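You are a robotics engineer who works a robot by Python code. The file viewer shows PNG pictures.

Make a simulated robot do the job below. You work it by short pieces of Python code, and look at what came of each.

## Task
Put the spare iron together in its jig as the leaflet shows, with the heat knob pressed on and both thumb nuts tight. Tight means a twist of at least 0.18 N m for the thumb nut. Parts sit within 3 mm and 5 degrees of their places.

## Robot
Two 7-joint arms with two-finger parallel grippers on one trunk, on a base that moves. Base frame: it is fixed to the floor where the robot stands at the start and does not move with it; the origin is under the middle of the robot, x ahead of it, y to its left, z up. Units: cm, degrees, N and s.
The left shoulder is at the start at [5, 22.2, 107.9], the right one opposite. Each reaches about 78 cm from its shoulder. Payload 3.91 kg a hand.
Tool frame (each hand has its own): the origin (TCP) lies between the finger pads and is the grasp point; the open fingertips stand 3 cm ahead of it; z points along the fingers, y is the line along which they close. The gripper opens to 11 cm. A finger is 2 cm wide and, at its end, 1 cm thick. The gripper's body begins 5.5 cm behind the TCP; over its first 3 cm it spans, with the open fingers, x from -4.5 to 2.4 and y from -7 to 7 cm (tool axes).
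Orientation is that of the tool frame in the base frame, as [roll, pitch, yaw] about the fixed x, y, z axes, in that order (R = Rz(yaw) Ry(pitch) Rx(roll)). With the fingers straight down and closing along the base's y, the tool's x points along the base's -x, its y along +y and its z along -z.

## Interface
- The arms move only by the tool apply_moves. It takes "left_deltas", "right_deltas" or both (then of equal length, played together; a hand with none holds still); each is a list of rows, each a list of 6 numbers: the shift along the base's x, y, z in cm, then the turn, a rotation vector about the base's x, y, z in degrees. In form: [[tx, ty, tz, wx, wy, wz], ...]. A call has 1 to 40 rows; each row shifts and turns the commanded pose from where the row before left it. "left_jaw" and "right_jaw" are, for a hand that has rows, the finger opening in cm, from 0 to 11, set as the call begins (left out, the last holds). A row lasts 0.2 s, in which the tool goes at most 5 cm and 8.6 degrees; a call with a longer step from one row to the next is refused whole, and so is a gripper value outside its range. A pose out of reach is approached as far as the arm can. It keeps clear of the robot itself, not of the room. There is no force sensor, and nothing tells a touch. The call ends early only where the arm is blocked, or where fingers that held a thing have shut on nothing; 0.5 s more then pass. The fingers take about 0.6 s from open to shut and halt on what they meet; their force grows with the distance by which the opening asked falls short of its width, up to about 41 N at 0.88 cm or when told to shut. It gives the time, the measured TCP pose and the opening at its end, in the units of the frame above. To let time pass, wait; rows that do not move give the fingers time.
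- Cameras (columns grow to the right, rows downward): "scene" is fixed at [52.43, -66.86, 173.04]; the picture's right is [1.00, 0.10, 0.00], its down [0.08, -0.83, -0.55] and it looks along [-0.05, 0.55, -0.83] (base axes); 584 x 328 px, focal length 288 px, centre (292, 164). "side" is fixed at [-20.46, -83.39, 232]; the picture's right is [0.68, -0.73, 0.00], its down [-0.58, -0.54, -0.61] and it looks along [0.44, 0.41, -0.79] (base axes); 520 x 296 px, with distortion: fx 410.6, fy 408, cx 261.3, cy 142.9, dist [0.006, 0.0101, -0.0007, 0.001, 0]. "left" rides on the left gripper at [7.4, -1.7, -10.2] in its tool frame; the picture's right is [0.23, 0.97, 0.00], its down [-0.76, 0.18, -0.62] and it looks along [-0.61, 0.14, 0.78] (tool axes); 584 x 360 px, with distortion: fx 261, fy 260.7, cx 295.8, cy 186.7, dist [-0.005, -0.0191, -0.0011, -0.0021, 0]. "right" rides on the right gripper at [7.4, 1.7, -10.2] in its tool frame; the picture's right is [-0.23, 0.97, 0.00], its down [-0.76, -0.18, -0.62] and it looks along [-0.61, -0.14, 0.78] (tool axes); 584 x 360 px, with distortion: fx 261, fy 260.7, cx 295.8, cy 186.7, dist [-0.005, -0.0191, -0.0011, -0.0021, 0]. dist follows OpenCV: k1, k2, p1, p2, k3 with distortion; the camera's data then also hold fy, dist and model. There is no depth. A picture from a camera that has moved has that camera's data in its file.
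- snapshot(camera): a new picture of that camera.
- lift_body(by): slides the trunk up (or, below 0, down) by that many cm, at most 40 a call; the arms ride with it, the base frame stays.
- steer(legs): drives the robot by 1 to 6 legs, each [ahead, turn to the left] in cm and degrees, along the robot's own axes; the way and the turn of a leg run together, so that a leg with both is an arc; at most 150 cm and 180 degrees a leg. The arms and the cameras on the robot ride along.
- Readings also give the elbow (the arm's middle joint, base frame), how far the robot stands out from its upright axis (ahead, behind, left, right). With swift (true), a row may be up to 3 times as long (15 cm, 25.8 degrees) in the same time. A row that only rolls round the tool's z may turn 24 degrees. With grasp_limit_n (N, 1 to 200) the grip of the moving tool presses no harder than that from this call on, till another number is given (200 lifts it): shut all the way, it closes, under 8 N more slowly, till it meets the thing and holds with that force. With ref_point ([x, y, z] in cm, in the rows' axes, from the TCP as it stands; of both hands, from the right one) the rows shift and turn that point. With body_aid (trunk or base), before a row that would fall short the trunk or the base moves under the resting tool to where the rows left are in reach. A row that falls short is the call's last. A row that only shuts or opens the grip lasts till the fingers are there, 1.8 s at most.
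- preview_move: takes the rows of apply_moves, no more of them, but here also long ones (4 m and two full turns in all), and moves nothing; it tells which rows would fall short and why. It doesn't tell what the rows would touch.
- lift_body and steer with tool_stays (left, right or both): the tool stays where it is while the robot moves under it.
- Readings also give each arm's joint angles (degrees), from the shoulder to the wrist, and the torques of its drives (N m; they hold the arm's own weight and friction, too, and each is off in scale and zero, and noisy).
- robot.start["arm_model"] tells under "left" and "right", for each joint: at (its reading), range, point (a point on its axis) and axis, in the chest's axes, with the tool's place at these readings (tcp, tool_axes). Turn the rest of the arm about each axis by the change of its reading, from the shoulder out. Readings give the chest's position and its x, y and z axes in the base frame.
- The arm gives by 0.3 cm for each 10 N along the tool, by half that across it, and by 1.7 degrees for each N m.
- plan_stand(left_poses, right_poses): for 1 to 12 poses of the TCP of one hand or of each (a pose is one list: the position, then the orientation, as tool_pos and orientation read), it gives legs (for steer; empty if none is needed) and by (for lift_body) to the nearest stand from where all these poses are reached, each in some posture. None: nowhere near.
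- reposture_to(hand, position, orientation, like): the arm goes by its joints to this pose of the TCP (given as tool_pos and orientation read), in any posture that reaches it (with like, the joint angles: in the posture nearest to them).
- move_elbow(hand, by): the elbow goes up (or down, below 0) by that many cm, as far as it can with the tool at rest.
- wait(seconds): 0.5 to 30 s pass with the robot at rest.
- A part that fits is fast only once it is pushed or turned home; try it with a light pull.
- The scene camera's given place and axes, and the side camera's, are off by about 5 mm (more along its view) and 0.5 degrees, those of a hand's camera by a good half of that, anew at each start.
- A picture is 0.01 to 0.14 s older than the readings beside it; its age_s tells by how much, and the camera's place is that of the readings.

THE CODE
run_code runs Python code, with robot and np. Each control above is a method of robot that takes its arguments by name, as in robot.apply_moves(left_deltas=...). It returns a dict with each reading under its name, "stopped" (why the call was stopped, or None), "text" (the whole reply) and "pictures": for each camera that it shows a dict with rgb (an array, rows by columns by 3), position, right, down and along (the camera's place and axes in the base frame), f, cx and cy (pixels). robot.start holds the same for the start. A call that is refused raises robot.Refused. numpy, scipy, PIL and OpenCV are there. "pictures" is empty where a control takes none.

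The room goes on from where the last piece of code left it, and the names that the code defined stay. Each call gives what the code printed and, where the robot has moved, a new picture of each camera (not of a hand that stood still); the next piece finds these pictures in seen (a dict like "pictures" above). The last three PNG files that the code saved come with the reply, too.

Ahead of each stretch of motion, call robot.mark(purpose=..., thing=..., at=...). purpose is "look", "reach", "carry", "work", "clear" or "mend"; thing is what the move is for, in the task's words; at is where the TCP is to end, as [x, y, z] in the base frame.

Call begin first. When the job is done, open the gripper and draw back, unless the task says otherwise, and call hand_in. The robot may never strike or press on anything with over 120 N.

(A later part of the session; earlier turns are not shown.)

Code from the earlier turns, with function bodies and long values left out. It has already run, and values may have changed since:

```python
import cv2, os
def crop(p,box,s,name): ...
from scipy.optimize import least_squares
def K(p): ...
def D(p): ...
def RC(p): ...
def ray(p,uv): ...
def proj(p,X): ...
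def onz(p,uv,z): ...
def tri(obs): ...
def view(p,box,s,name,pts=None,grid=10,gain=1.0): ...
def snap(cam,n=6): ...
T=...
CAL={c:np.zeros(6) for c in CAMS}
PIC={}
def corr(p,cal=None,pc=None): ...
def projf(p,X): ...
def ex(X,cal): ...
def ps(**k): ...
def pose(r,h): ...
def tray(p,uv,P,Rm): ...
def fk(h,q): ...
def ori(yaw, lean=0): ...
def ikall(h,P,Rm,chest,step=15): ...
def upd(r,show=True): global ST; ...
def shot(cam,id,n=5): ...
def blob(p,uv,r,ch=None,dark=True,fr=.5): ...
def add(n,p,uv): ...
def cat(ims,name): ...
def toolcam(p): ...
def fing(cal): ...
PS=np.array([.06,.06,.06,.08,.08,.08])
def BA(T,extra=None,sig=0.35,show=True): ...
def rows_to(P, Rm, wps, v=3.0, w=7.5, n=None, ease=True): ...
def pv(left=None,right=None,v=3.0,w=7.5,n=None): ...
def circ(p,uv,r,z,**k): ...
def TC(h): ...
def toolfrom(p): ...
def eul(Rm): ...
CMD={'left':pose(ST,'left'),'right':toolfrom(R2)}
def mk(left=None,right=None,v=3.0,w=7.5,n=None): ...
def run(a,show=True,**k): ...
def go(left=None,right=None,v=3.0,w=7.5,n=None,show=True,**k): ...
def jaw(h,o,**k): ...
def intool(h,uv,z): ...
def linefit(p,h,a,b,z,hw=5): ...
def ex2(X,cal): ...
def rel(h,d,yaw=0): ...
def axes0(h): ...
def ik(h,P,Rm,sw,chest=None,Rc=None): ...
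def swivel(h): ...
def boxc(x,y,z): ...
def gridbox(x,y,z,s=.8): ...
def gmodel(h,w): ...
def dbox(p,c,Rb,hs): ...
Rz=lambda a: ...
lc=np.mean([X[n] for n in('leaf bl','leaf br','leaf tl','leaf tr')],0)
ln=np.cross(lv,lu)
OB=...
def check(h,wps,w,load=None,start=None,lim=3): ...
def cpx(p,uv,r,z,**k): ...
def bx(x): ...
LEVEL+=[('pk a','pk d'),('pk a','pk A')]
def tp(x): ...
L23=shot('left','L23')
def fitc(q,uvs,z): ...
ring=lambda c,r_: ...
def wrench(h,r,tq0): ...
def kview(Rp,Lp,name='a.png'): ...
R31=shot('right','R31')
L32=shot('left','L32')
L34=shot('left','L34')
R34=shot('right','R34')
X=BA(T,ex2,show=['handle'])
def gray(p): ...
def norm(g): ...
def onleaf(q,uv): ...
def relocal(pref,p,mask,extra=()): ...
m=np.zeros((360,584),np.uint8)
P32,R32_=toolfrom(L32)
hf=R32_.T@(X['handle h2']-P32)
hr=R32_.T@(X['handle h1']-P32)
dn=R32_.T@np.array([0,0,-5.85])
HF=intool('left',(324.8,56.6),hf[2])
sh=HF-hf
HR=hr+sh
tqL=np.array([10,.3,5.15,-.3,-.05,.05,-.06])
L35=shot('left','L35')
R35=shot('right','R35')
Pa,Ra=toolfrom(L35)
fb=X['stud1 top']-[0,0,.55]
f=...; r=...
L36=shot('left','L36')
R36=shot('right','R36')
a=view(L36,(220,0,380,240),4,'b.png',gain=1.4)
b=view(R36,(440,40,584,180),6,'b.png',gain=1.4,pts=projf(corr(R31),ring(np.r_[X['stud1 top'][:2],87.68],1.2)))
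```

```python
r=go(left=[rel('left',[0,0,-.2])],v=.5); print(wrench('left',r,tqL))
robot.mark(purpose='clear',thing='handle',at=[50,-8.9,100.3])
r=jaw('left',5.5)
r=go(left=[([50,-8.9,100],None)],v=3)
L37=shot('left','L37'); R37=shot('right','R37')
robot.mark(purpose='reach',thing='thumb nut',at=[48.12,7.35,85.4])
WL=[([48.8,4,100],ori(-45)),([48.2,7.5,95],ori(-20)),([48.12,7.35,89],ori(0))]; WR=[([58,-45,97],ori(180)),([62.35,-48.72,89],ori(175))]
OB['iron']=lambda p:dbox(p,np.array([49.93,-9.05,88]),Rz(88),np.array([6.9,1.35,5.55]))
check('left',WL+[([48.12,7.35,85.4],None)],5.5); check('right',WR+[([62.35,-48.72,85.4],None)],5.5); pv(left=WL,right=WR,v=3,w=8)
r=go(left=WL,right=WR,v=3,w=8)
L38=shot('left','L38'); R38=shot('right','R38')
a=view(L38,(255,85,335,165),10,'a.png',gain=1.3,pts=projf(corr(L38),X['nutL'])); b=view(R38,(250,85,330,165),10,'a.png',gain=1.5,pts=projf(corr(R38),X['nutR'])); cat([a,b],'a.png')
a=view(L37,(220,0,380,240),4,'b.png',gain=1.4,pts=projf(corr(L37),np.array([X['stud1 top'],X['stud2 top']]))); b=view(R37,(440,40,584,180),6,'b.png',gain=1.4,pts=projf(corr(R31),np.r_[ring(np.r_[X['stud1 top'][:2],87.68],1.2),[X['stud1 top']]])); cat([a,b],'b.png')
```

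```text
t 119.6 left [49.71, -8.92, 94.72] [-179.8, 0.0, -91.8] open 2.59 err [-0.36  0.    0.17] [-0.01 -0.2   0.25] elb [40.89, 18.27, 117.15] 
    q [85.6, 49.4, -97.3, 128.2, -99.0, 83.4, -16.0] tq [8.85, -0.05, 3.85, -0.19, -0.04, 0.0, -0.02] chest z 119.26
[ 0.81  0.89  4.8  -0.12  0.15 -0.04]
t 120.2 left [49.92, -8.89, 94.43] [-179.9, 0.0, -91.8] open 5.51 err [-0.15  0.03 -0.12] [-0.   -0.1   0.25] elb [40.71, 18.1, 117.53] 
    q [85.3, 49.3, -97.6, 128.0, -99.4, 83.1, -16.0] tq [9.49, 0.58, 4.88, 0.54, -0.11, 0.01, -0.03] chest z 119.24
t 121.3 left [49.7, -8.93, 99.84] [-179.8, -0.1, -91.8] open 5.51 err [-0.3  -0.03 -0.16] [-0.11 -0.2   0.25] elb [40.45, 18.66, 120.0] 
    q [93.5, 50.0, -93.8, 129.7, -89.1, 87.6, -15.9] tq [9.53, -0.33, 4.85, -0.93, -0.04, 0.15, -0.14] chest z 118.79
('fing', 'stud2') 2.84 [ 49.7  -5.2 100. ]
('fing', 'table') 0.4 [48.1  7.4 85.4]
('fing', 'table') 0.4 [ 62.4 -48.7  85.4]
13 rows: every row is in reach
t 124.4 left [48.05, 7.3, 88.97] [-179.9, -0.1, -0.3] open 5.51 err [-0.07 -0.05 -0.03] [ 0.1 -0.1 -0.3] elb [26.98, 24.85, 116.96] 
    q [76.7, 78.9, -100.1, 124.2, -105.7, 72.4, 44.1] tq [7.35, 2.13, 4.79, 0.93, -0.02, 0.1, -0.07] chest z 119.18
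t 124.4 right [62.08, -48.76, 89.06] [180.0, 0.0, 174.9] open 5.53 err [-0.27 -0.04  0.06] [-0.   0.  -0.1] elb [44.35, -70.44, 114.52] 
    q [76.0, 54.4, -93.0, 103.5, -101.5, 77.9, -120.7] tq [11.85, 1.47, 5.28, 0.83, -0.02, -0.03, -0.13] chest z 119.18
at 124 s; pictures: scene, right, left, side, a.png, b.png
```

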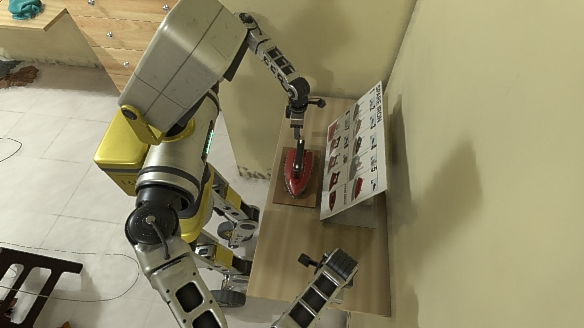

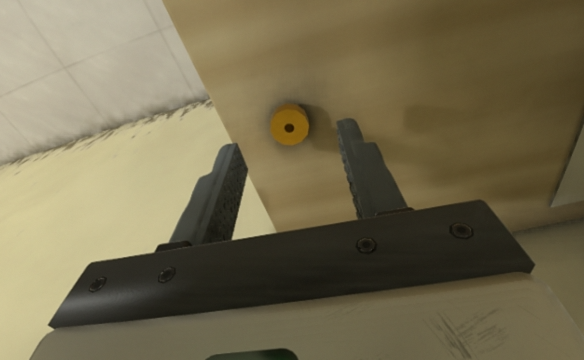

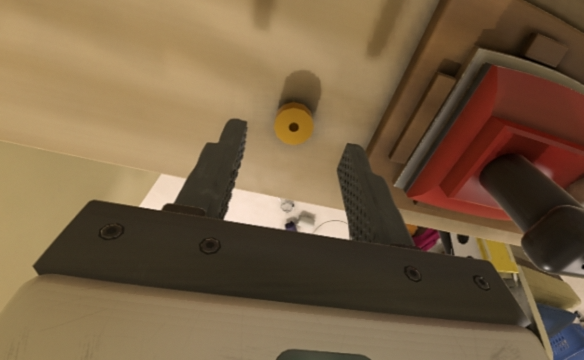

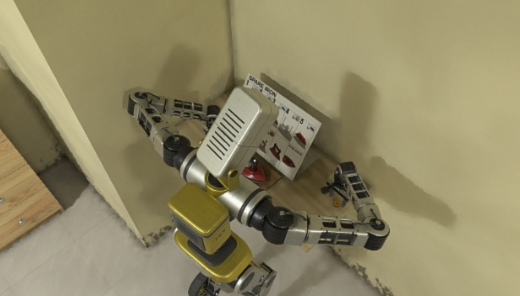

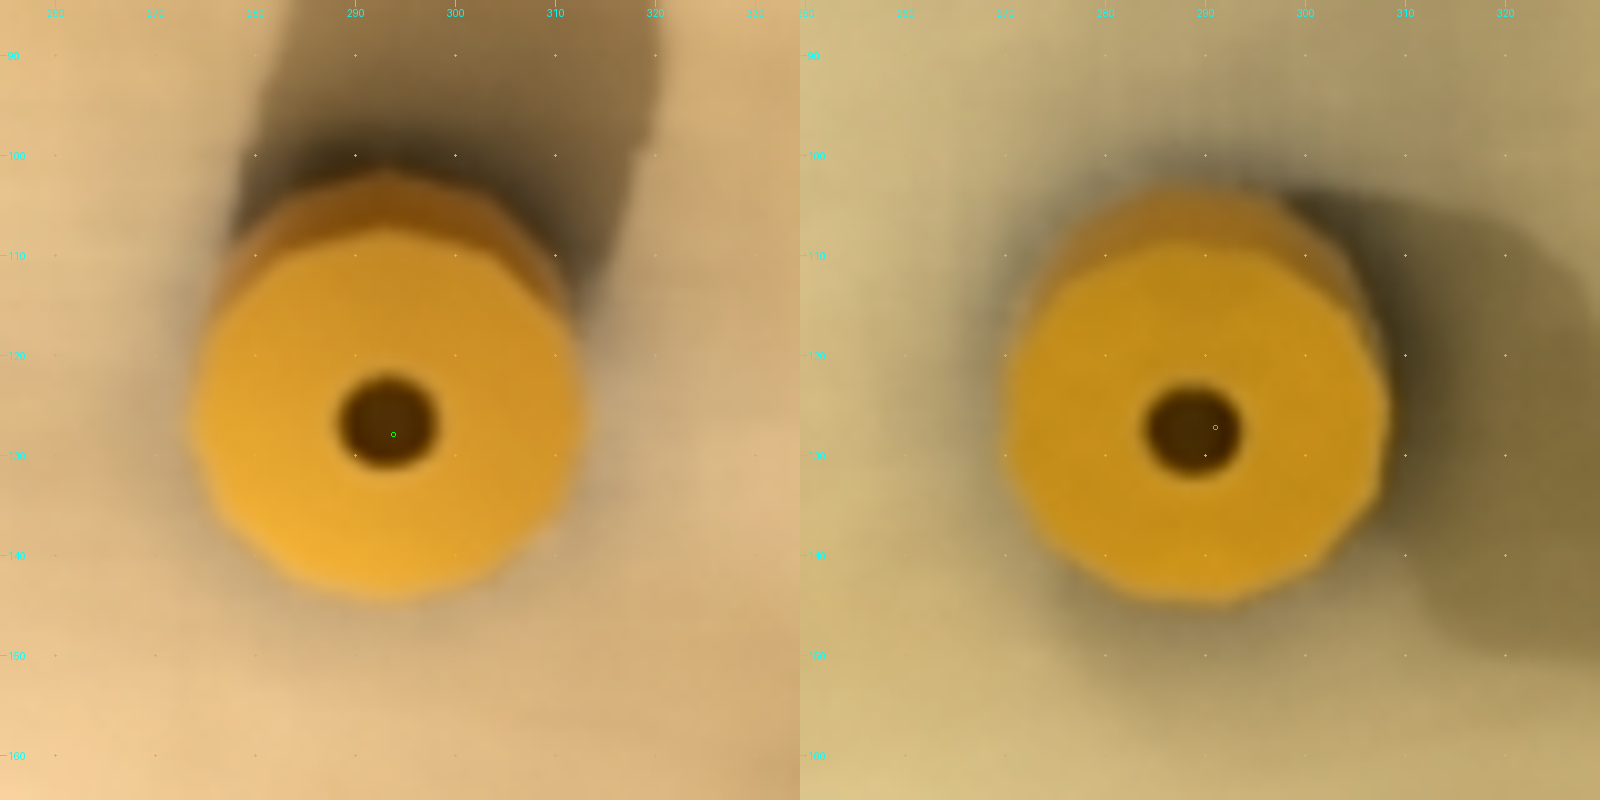

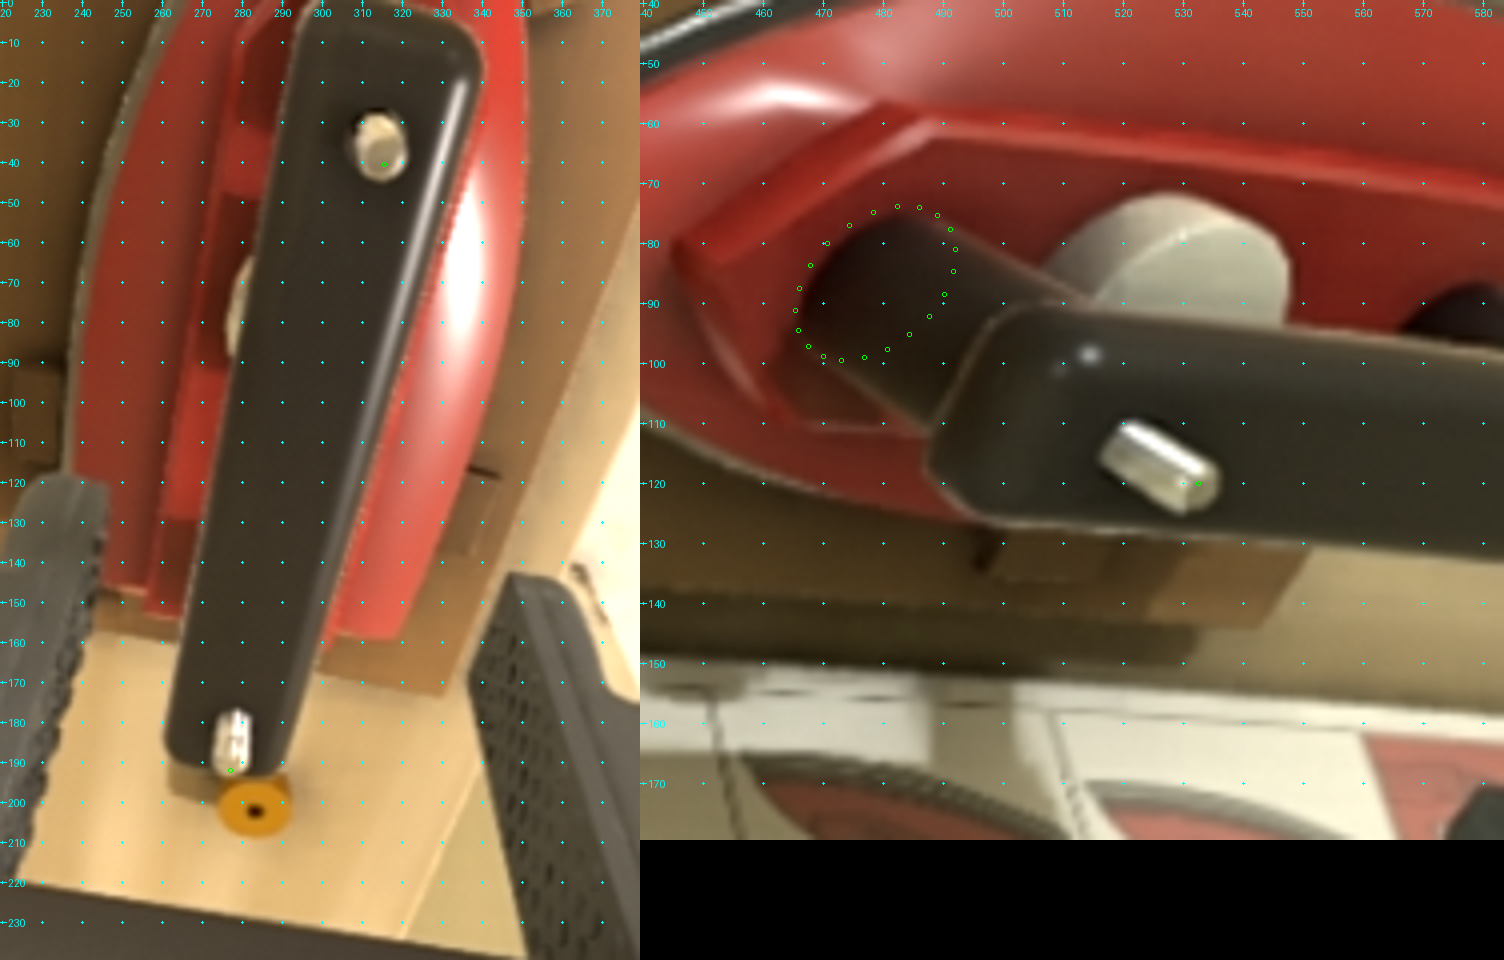

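```python
add('nutL',L38,cpx(L38,(293.2,126.7),8.5,83.35,ch=[1,0,0])); print(cpx.d); add('nutR',R38,cpx(R38,(288.8,127.6),8.5,83.35,ch=[1,0,0])); print(cpx.d)
add('stud1 top',L37,(314.8,39)); add('stud2 top',L37,(277,190.5)); add('nutL',L37,blob(L37,(283.2,202.2),4.5,ch=[1,0,0]))
LEVEL.append(('nutL','nutR'))
X=BA(T,ex2,show=['nut','stud1 top','stud2 top'])
def verts(p,c,uvs):
    v=np.array([onz(corr(p),u,c[2]) for u in uvs])-c; a=np.arctan2(v[:,1],v[:,0]); print(np.hypot(v[:,0],v[:,1]).round(2),np.degrees(a).round(0)); return np.degrees(np.angle(np.exp(12j*a).sum()))/12
aL=verts(L38,X['nutL'],[(293,107.2),(303.7,110.3),(311.3,118),(313.3,127),(273.3,126),(283,110),(276,117.5)])
aR=verts(R38,X['nutR'],[(287,108.5),(296.7,110),(304.3,116),(308.5,125),(307.3,133.7),(301,141.3),(292,144.8)])
print(aL,aR)
q=corr(L38); t=onz(q,(293,107.2),X['nutL'][2]); print(projf(q,np.array([t-[0,0,h] for h in (1,1.2,1.4)])))
for h,p in(('left',L38),('right',R38)): CMD[h]=toolfrom(p); print(CMD[h][0],eul(CMD[h][1]))
```

```text
0.6297130881788581
0.6265511595828965
scene [ 0.27 -0.59  0.27  0.17  0.34 -0.26] [0.27 0.25 0.13 0.13 0.15 0.1 ]
side [-0.26 -0.29 -0.33  0.41  0.16 -0.06] [0.41 0.46 0.28 0.14 0.13 0.09]
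left [ 0.03 -0.01  0.05  0.1   0.24  0.09] [0.03 0.05 0.05 0.08 0.06 0.06]
right [ 0.28 -0.04 -0.04 -0.2   0.37  0.18] [0.03 0.04 0.05 0.07 0.06 0.05]
L20 [-0.12 -0.1   0.04 -0.    0.01  0.03]
L32 [-0.08 -0.01  0.    0.   -0.02 -0.01]
L11 [-0.02 -0.05 -0.01  0.02 -0.01  0.  ]
nutR [ 62.33 -48.74  83.39] +- [0.05 0.04 0.08] res [0.1, 0.3, 0.2, 0.2, 0.3, 0.2, 0.2]
nutL [48.13  7.36 83.41] +- [0.03 0.03 0.07] res [0.2, 0.4, 0.4, 0.2, 0.3, 0.1, 0.1]
stud2 top [50.12 -3.87 94.87] +- [0.02 0.02 0.06] res [0.2, 0.2, 0.2, 0.1, 0.1, 0.1, 0.1, 0.0, 0.2, 0.2, 0.3, 0.1, 0.6, 0.1, 0.1, 0.3]
stud1 top0 [ 49.74 -14.26  94.52] +- [0.03 0.04 0.09] res [0.5, 0.7, 0.2]
stud1 top [ 49.75 -14.23  94.89] +- [0.02 0.03 0.06] res [0.1, 0.2, 0.5, 0.1, 0.1, 0.2, 0.3, 0.3, 0.1, 0.1]
[1.32 1.29 1.3  1.3  1.3  1.31 1.27] [ 14. -17. -49. -77. 100.  42.  73.]
[1.31 1.31 1.28 1.29 1.3  1.3  1.3 ] [166. 139. 111.  80.  52.  20. -10.]
12.166141118245905 -10.195076551252798
[[293.01846654 101.33922464]
 [293.02189897 100.2318366 ]
 [293.02525124  99.14466571]]
[48.09629182  7.29924746 88.96864365] [ 1.7989e+02 -1.5000e-01 -1.9000e-01]
[ 62.23546656 -48.68843404  89.06137069] [179.97   0.   174.92]
at 124 s; pictures: none, as the robot has not moved
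```

```python
r=go(left=[(np.r_[X['nutL'][:2],85.55],ori(-2.8))],right=[(np.r_[X['nutR'][:2],85.55],ori(184.8))],v=1.5,left_jaw=4.5,right_jaw=4.5)
L39=shot('left','L39'); R39=shot('right','R39')
for h,p,uv in(('left',L39,(296,152)),('right',R39,(289,153))):
    b=blob(p,uv,10,ch=[1,0,0]); print(h,b,intool(h,b,2.15))
a=view(L39,(255,105,335,185),10,'a.png',gain=1.3,pts=projf(TC('left'),[0,0,2.15])); b=view(R39,(250,105,330,185),10,'a.png',gain=1.5,pts=projf(TC('right'),[0,0,2.15])); cat([a,b],'a.png')
```

```text
t 125.6 left [48.08, 7.3, 85.47] [179.9, -0.1, -2.5] open 4.49 err [-0.05 -0.06 -0.08] [-0.1 -0.1  0.3] elb [28.35, 24.72, 116.3] 
    q [75.9, 76.0, -105.9, 120.6, -109.2, 66.7, 42.9] tq [6.89, 1.51, 4.21, 0.98, -0.13, -0.01, -0.07] chest z 119.18
t 125.6 right [62.43, -48.66, 85.48] [179.9, -0.1, -175.3] open 4.55 err [ 0.1   0.08 -0.07] [ 0.09  0.11 -0.1 ] elb [44.52, -69.88, 112.93] 
    q [72.8, 52.4, -95.0, 99.8, -103.9, 73.6, -131.2] tq [12.76, 1.33, 5.52, 1.62, 0.04, 0.1, -0.04] chest z 119.18
left (np.float64(292.97), np.float64(154.3)) [ 0.02561977 -0.08604302  2.15      ]
right (np.float64(288.01), np.float64(151.67)) [0.17759225 0.00724191 2.15      ]
at 126 s; pictures: scene, right, left, side, a.png
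```

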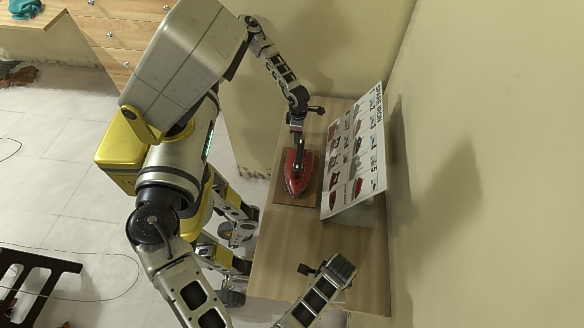

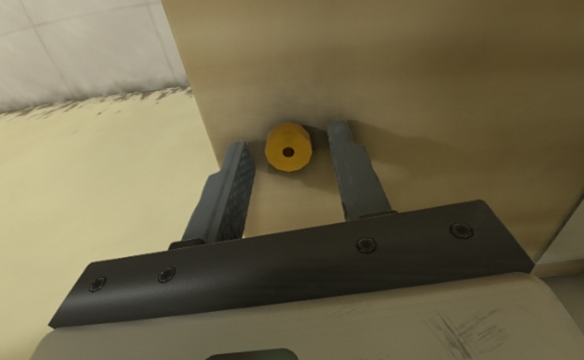

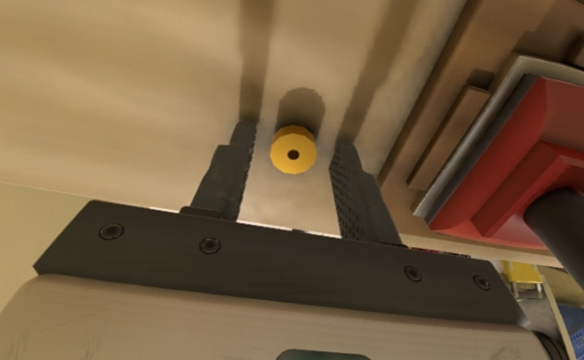

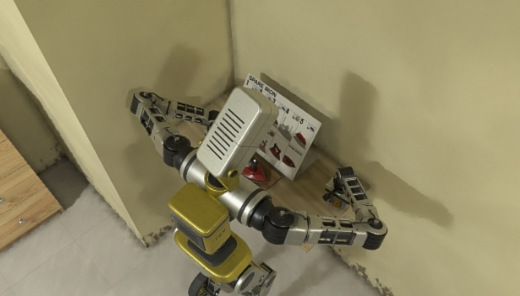

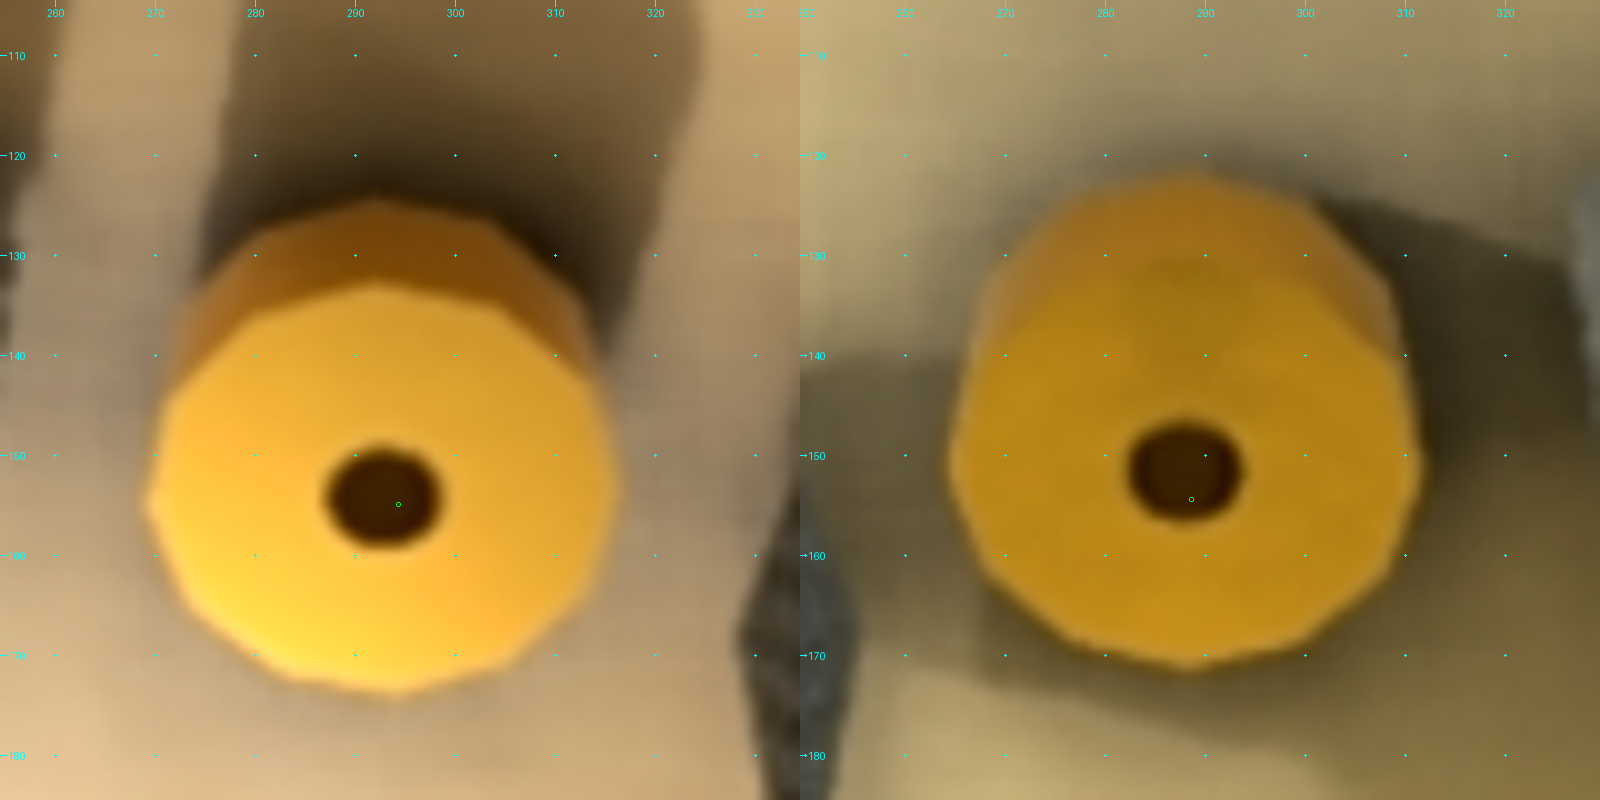

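```python
add('nutL',L39,(292.97,154.3)); add('nutR',R39,(288.01,151.67))
r=go(right=[rel('right',[-.15,-.01,0])],show=False)
r=run({'left_deltas':[[0]*6],'right_deltas':[[0]*6]},left_jaw=0,right_jaw=0,grasp_limit_n=200)
L40=shot('left','L40'); R40=shot('right','R40')
robot.mark(purpose='carry',thing='thumb nut',at=[50.12,-3.87,98])
WL=[([48.2,7.2,90],ori(8)),([49,4,99],ori(45)),([50.12,-3.87,102],ori(97))]; WR=[([61.5,-48,90],ori(186)),([48,-28,103],ori(205))]
ld=gridbox((-1.3,1.3),(-1.3,1.3),(2.1,3.4))
check('left',WL,2.5,load=ld); check('right',WR,2.5,load=ld); pv(left=WL,right=WR,v=3,w=8); print(ik('left',[50.12,-3.87,98],ori(97),95))
r=go(left=WL,right=WR,v=3,w=8)
L41=shot('left','L41'); R41=shot('right','R41')
a=view(L41,(245,85,345,225),6.5,'a.png',gain=1.3,pts=projf(corr(L41),np.array([X['stud1 top'],X['stud2 top']]))); b=view(R41,(450,90,584,260),5.5,'a.png',gain=1.3,pts=projf(corr(R41),np.array([X['stud1 top'],X['stud2 top']]))); cat([a,b],'a.png')
```

```text
t 127.0 left [48.06, 7.3, 85.47] [180.0, -0.1, -2.5] open 2.35 err [-0.07 -0.06 -0.08] [-0.  -0.1  0.3] elb [28.35, 24.72, 116.3] 
    q [75.9, 76.1, -105.9, 120.7, -109.2, 66.7, 42.9] tq [7.21, 1.54, 4.58, 0.98, -0.06, 0.04, -0.05] chest z 119.18
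t 127.0 right [62.26, -48.8, 85.43] [179.9, 0.0, -175.3] open 2.39 err [ 0.08 -0.05 -0.12] [ 0.1   0.01 -0.1 ] elb [44.3, -70.03, 113.05] 
    q [72.7, 52.6, -95.0, 100.2, -104.0, 73.6, -130.9] tq [12.39, 0.95, 5.37, 1.27, 0.08, 0.1, -0.08] chest z 119.18
('fing', 'table') 0.9 [48.1  7.3 85.9]
('load', 'table') 0.5 [48.1  7.3 85.9]
('load', 'stud2') 2.95 [ 49.7  -1.  100.9]
('fing', 'table') 0.89 [ 62.1 -48.7  85.9]
('load', 'table') 0.49 [ 62.1 -48.7  85.9]
14 rows: every row is in reach
(array([  95.,   60., -100.,  129.,  -92.,   84.,  163.]), array([ 36.7,  21.5, 120.2]), [])
t 130.3 left [49.98, -3.69, 101.94] [179.8, -0.1, 97.3] open 2.35 err [-0.14  0.18 -0.06] [ 0.12 -0.19  0.3 ] elb [36.19, 21.57, 120.69] 
    q [95.1, 60.4, -91.3, 129.8, -86.2, 90.9, 163.1] tq [8.38, -0.12, 5.02, -0.68, -0.12, 0.04, -0.1] chest z 119.04
t 130.3 right [48.12, -28.35, 102.97] [179.7, 0.0, -155.0] open 2.39 err [ 0.12 -0.35 -0.03] [0.27 0.13 0.  ] elb [52.84, -56.7, 119.57] 
    q [90.6, 23.0, -84.4, 123.1, -86.2, 94.4, -101.0] tq [11.91, 0.27, 5.46, 0.04, 0.05, -0.04, -0.13] chest z 119.04
at 130 s; pictures: scene, right, left, side, a.png
```

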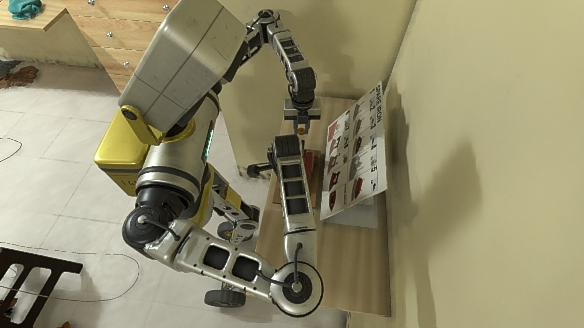

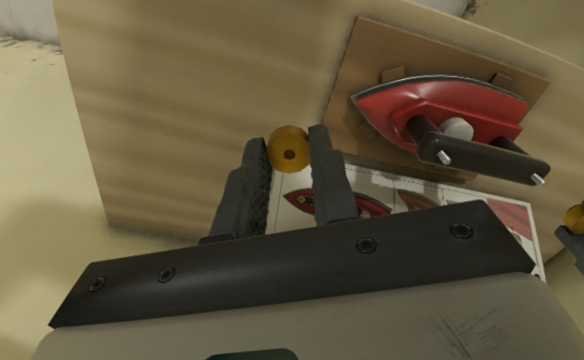

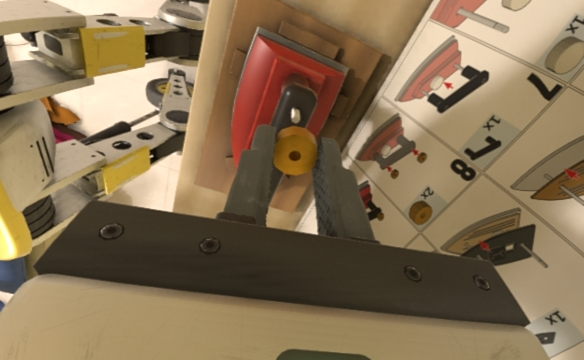

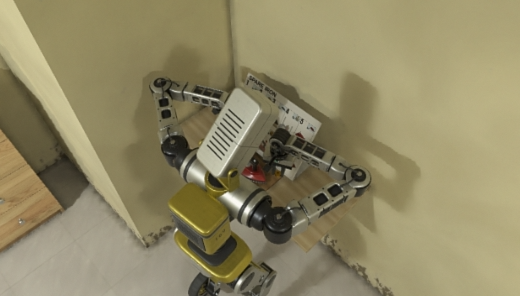

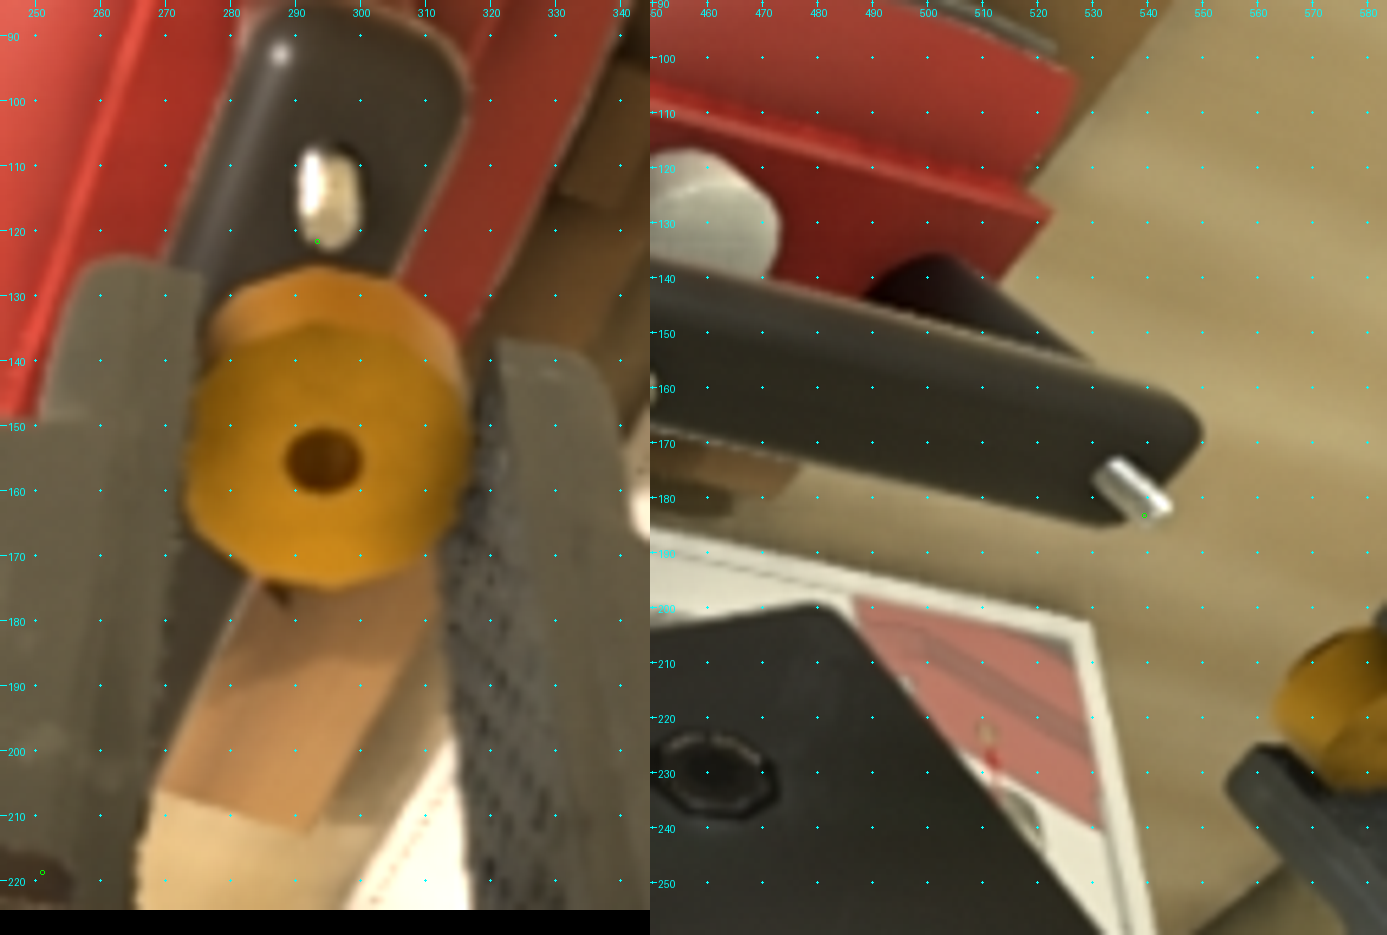

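```python
add('stud2 top',L41,(295.3,120.3)); add('stud2 top',R41,(541.8,183)); add('stud1 top',R41,(447.5,161.8)); add('sole cA',L41,(258.5,26.5)); T['sole cA'].pop(); T['stud1 top'].pop()
X=BA(T,ex2,show=['nut','stud1 top','stud2 top'])
NT={}
for h,p0,p1,n,uv in(('left',L39,L41,'nutL',(294.3,155.4)),('right',R39,R41,'nutR',(289.3,154.3))):
    Pq,Rq=toolfrom(p0); zt=(Rq.T@(X[n]-Pq))[2]; NT[h]=intool(h,blob(p1,uv,10,ch=[1,0,0]),zt); print(h,NT[h])
def nuterr(h,p,stud):
    Pa,Ra=toolfrom(p); return X[stud]-(Pa+Ra@(NT[h]+[0,0,1.1]))
e=nuterr('left',L41,'stud2 top'); print(e,eul(toolfrom(L41)[1]))
r=go(left=[rel('left',[e[0],e[1],e[2]+.4])],v=1.3)
L42=shot('left','L42'); R42=shot('right','R42')
m2=np.zeros((360,584),np.uint8); m2[8:250,430:575]=255; m2[110:225,375:430]=255
relocal(L41,L42,m2); print(nuterr('left',L42,'stud2 top'))
def nview(Lp,Rp,zb,name='a.png'):
    c=np.r_[X['stud2 top'][:2],zb]
    a=view(Lp,(245,85,345,200),7,name,gain=1.3); b=view(Rp,(510,150,580,220),12,name,gain=1.4,pts=projf(corr(R41),np.r_[ring(c,1.28),ring(c+[0,0,1.1],1.28)])); cat([a,b],name)
nview(L42,R42,95.28)
```

```text
scene [ 0.26 -0.59  0.27  0.17  0.34 -0.25] [0.27 0.25 0.13 0.13 0.15 0.09]
side [-0.27 -0.29 -0.33  0.42  0.16 -0.05] [0.41 0.46 0.27 0.14 0.13 0.09]
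left [0.03 0.01 0.05 0.1  0.23 0.1 ] [0.03 0.04 0.05 0.08 0.06 0.06]
right [ 0.27 -0.05 -0.05 -0.21  0.35  0.2 ] [0.03 0.04 0.05 0.07 0.06 0.05]
L20 [-0.11 -0.1   0.04 -0.01  0.01  0.03]
L32 [-0.08 -0.01  0.    0.   -0.02 -0.01]
L11 [-0.02 -0.07 -0.01  0.03 -0.01  0.  ]
nutR [ 62.31 -48.72  83.41] +- [0.05 0.04 0.08] res [0.1, 0.3, 0.3, 0.2, 0.3, 0.2, 0.2, 0.1]
nutL [48.14  7.39 83.41] +- [0.03 0.03 0.07] res [0.2, 0.5, 0.5, 0.2, 0.2, 0.0, 0.0, 0.2]
stud2 top [50.12 -3.85 94.88] +- [0.02 0.02 0.06] res [0.1, 0.2, 0.2, 0.1, 0.1, 0.1, 0.1, 0.0, 0.2, 0.2, 0.3, 0.1, 0.6, 0.1, 0.1, 0.3, 0.2, 0.2]
stud1 top0 [ 49.74 -14.25  94.53] +- [0.03 0.04 0.09] res [0.5, 0.7, 0.2]
stud1 top [ 49.74 -14.22  94.9 ] +- [0.02 0.02 0.06] res [0.1, 0.2, 0.5, 0.1, 0.1, 0.2, 0.3, 0.3, 0.2, 0.1]
left [-0.00850394 -0.00503136  2.08868147]
right [-0.04466436 -0.00768811  2.27497738]
[ 0.12476874 -0.1484438  -3.86420243] [ 1.7988e+02 -1.4000e-01  9.7310e+01]
t 131.6 left [50.04, -3.85, 98.46] [179.8, -0.1, 97.2] open 2.35 err [-0.2   0.17 -0.08] [ 0.12 -0.19  0.2 ] elb [36.61, 21.57, 118.72] 
    q [90.4, 60.1, -93.9, 129.7, -92.3, 87.2, 163.2] tq [9.03, -0.24, 4.82, -0.58, 0.0, 0.1, -0.11] chest z 119.05
reloc 58 [-0.1  -0.07 -0.04 -0.   -0.08 -0.05] med res 0.17601813620305506
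[ 0.02136001 -0.02353055 -0.32528287]
at 132 s; pictures: scene, left, side, a.png
```

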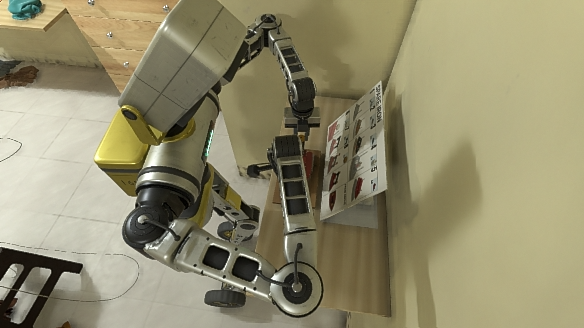

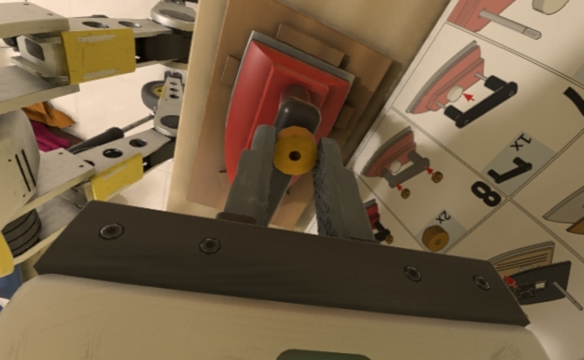

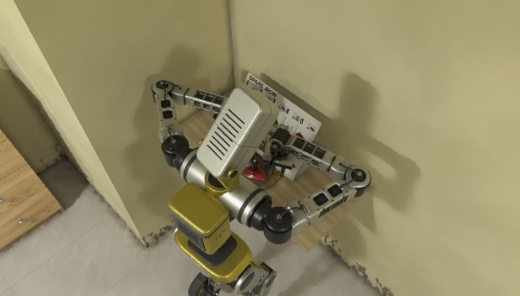

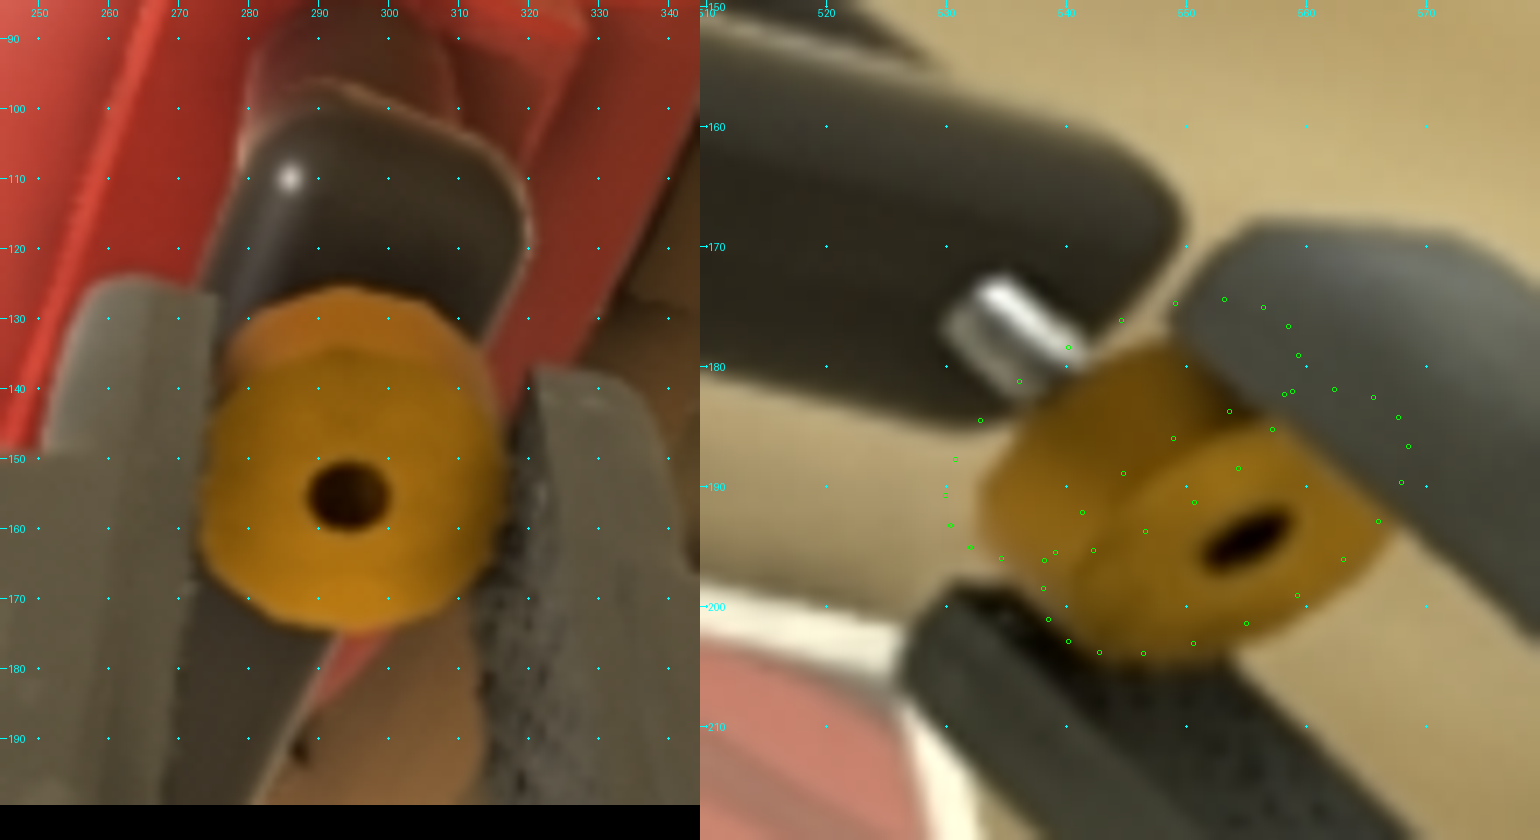

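```python
tqL=np.array([8.8,-.1,4.9,-.5,-.05,.06,-.08])
def nutz(Rp,guess):
    b=blob(Rp,guess,6.5,ch=[1,0,0]); zs=np.arange(93.5,97.5,.01); pp=projf(corr(R41),np.c_[np.tile(X['stud2 top'][:2],(len(zs),1)),zs]); d=np.linalg.norm(pp-b,axis=1); return round(zs[d.argmin()],2),round(d.min(),1),b
r=go(left=[rel('left',[.01,-.02,-.7])],v=.4); f=wrench('left',r,tqL); print(f)
for i in range(2):
    if f[2]>3: break
    r=go(left=[rel('left',[0,0,-.3])],v=.4); f=wrench('left',r,tqL); print(f)
L43=shot('left','L43'); R43=shot('right','R43')
relocal(L41,L43,m2); print(nuterr('left',L43,'stud2 top'))
nview(L43,R43,94.6)
```

```text
t 132.4 left [50.04, -3.85, 97.88] [179.8, -0.1, 97.2] open 2.35 err [-0.21  0.19  0.04] [ 0.12 -0.19  0.2 ] elb [36.58, 21.23, 118.62] 
    q [89.5, 59.9, -94.4, 129.5, -93.4, 86.6, 163.3] tq [9.06, 0.54, 5.04, -0.07, -0.03, -0.06, -0.1] chest z 119.04
[ 1.53 -1.18 -0.63  0.33  0.3   0.02]
t 133.1 left [50.08, -3.88, 97.55] [179.9, -0.1, 97.2] open 2.32 err [-0.17  0.16  0.01] [ 0.11 -0.09  0.2 ] elb [36.69, 21.48, 118.7] 
    q [89.1, 59.8, -94.7, 129.4, -93.9, 86.2, 163.2] tq [9.05, 0.11, 4.82, -0.3, 0.17, 0.0, -0.12] chest z 119.04
[ 0.77 -0.49 -0.62  0.21 -0.04  0.04]
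t 133.6 left [50.08, -3.88, 97.55] [179.9, -0.2, 97.3] open 2.31 err [-0.17  0.16  0.31] [ 0.21 -0.07  0.3 ] elb [36.69, 21.48, 118.7] 
    q [89.0, 59.7, -94.6, 129.2, -93.9, 86.3, 163.2] tq [6.52, -1.33, 3.45, -0.27, -0.09, -0.64, -0.07] chest z 119.06
[-0.77  4.14  8.42 -0.14  0.13 -0.01]
reloc 57 [-0.01 -0.1   0.1  -0.01 -0.05 -0.05] med res 0.2123660041932851
[-0.01506431 -0.02592868  0.61269048]
at 134 s; pictures: scene, left, side, a.png
```

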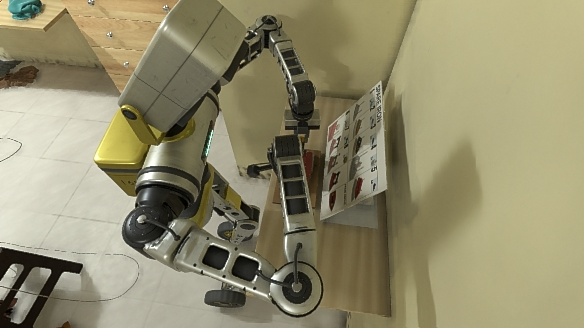

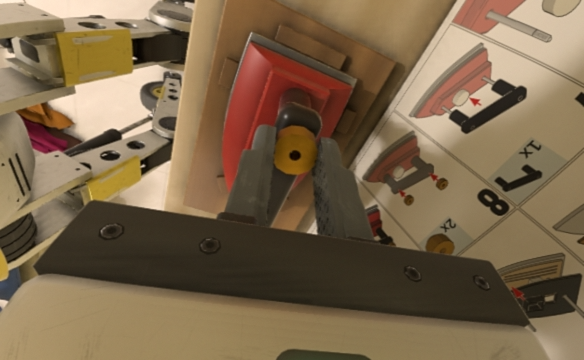

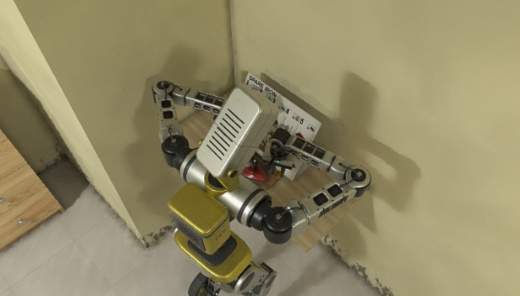

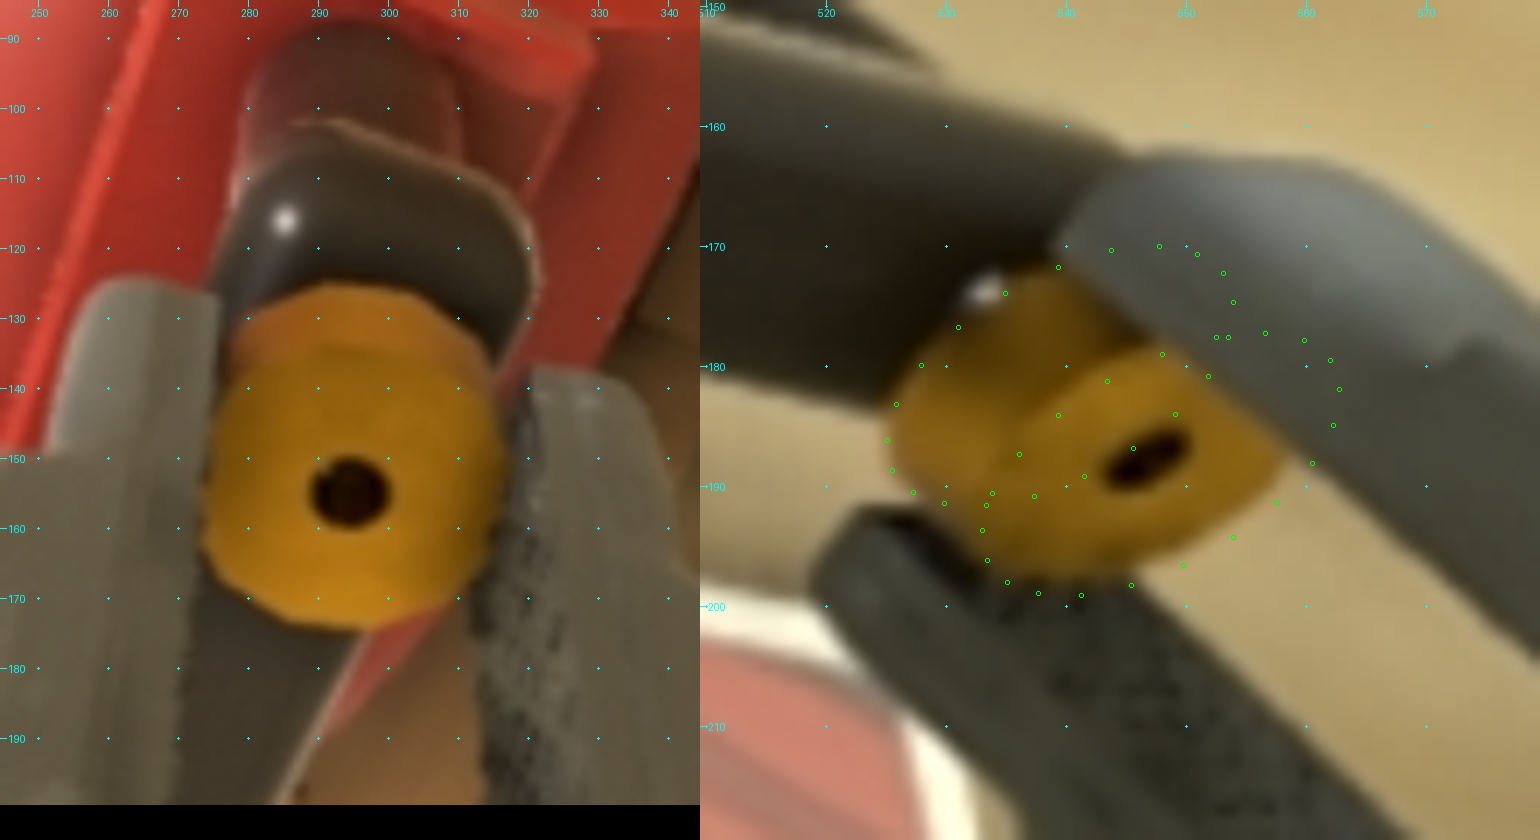

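```python
robot.mark(purpose='work',thing='thumb nut',at=[50.12,-3.87,96.8])
def roll(h,ang,step=20,show=True,**k):
    n=int(np.ceil(abs(ang)/step)); return run({h+'_deltas':[[0,0,0,0,0,ang/n]]*n},show,**k)
print(nutz(R43,(546.7,187.8)))
r=roll('left',-120,15); print(wrench('left',r,tqL))
L44=shot('left','L44'); R44=shot('right','R44'); print(nutz(R44,(546.3,187.5)))
nview(L44,R44,94.4)
```

```text
(np.float64(95.57), np.float64(0.2), (np.float64(546.72), np.float64(187.84)))
t 135.6 left [50.05, -3.87, 97.51] [-179.8, -0.3, -22.6] open 2.31 err [-0.2   0.17  0.27] [ 0.07 -0.35  0.4 ] elb [36.3, 21.48, 118.95] 
    q [89.2, 59.9, -95.4, 129.5, -94.5, 85.6, 43.6] tq [6.97, -0.64, 4.0, -0.1, -0.07, -0.77, -0.13] chest z 119.26
[-0.12  2.74  6.6   0.25  0.27  0.05]
(np.float64(95.69), np.float64(0.5), (np.float64(547.52), np.float64(188.84)))
at 136 s; pictures: scene, left, side, a.png
```

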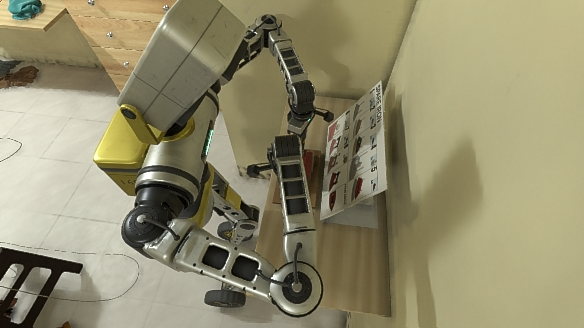

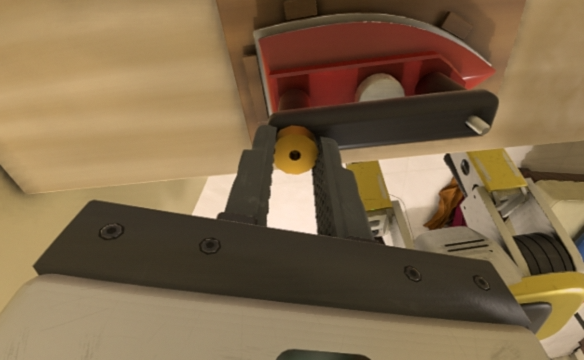

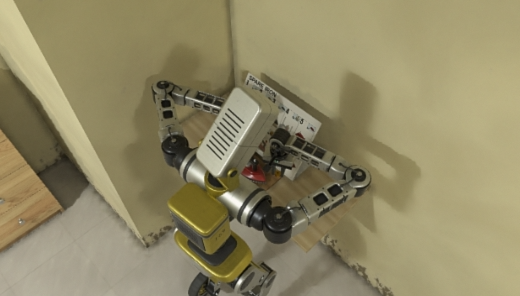

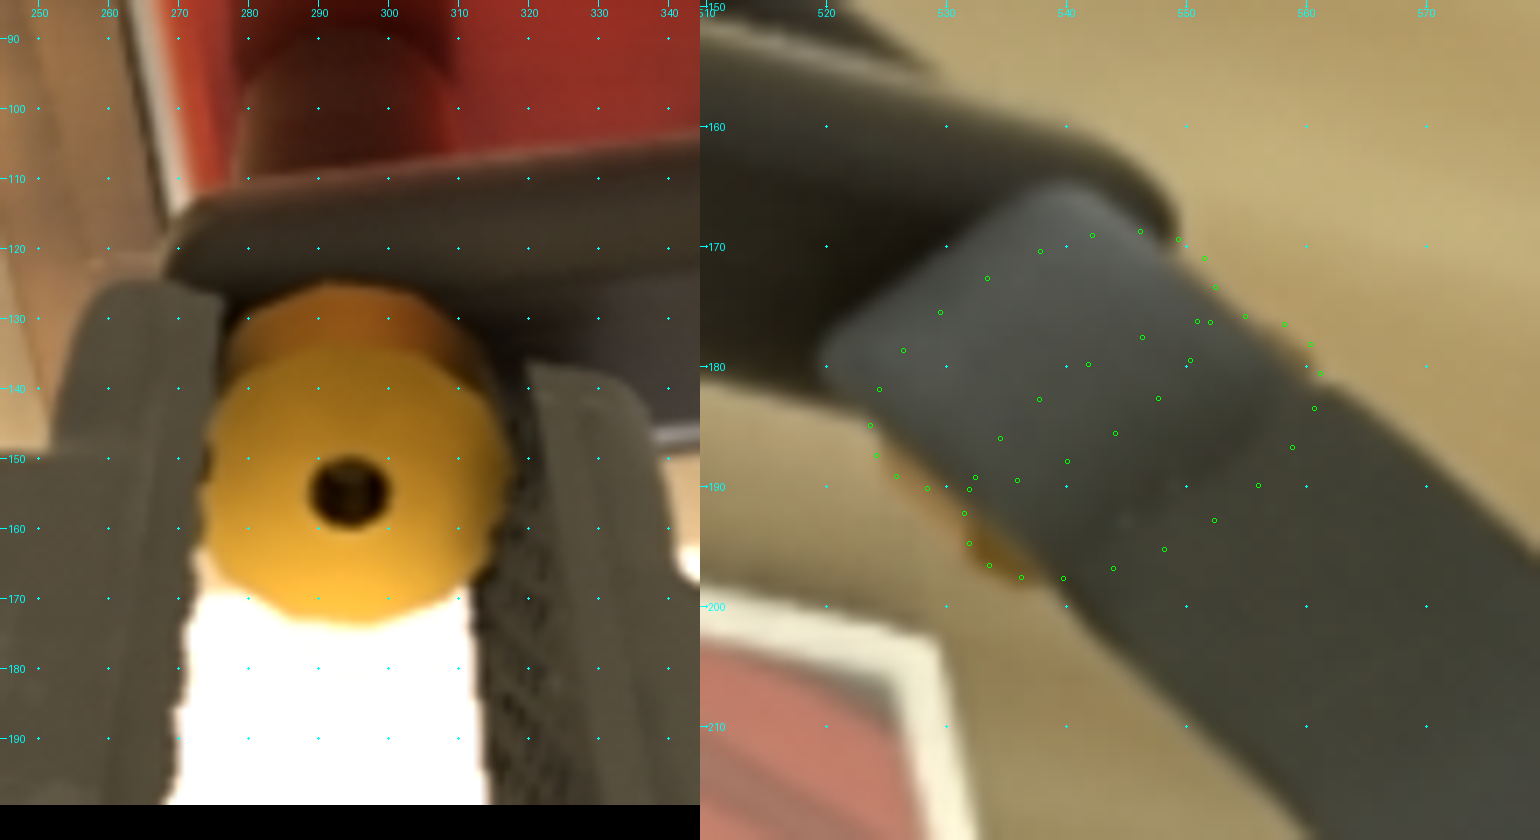

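```python
print(robot.preview_move(left_deltas=[[0,0,0,0,0,-21]]*10)['text'])
r=roll('left',-210,21); print(wrench('left',r,tqL))
L45=shot('left','L45'); R45=shot('right','R45')
nview(L45,R45,94.3)
```

```text
every row is in reach
t 138.2 left [50.09, -3.87, 97.34] [-179.9, -0.3, 127.6] open 2.31 err [-0.16  0.17  0.1 ] [0.18 0.26 0.6 ] elb [36.86, 21.32, 119.52] 
    q [92.1, 59.4, -99.1, 128.9, -93.5, 83.9, -166.4] tq [8.33, -1.15, 4.11, 0.08, -0.1, -0.58, -0.05] chest z 119.45
[ 0.33  3.58  4.47 -0.12  0.32 -0.03]
at 138 s; pictures: scene, left, side, a.png
```

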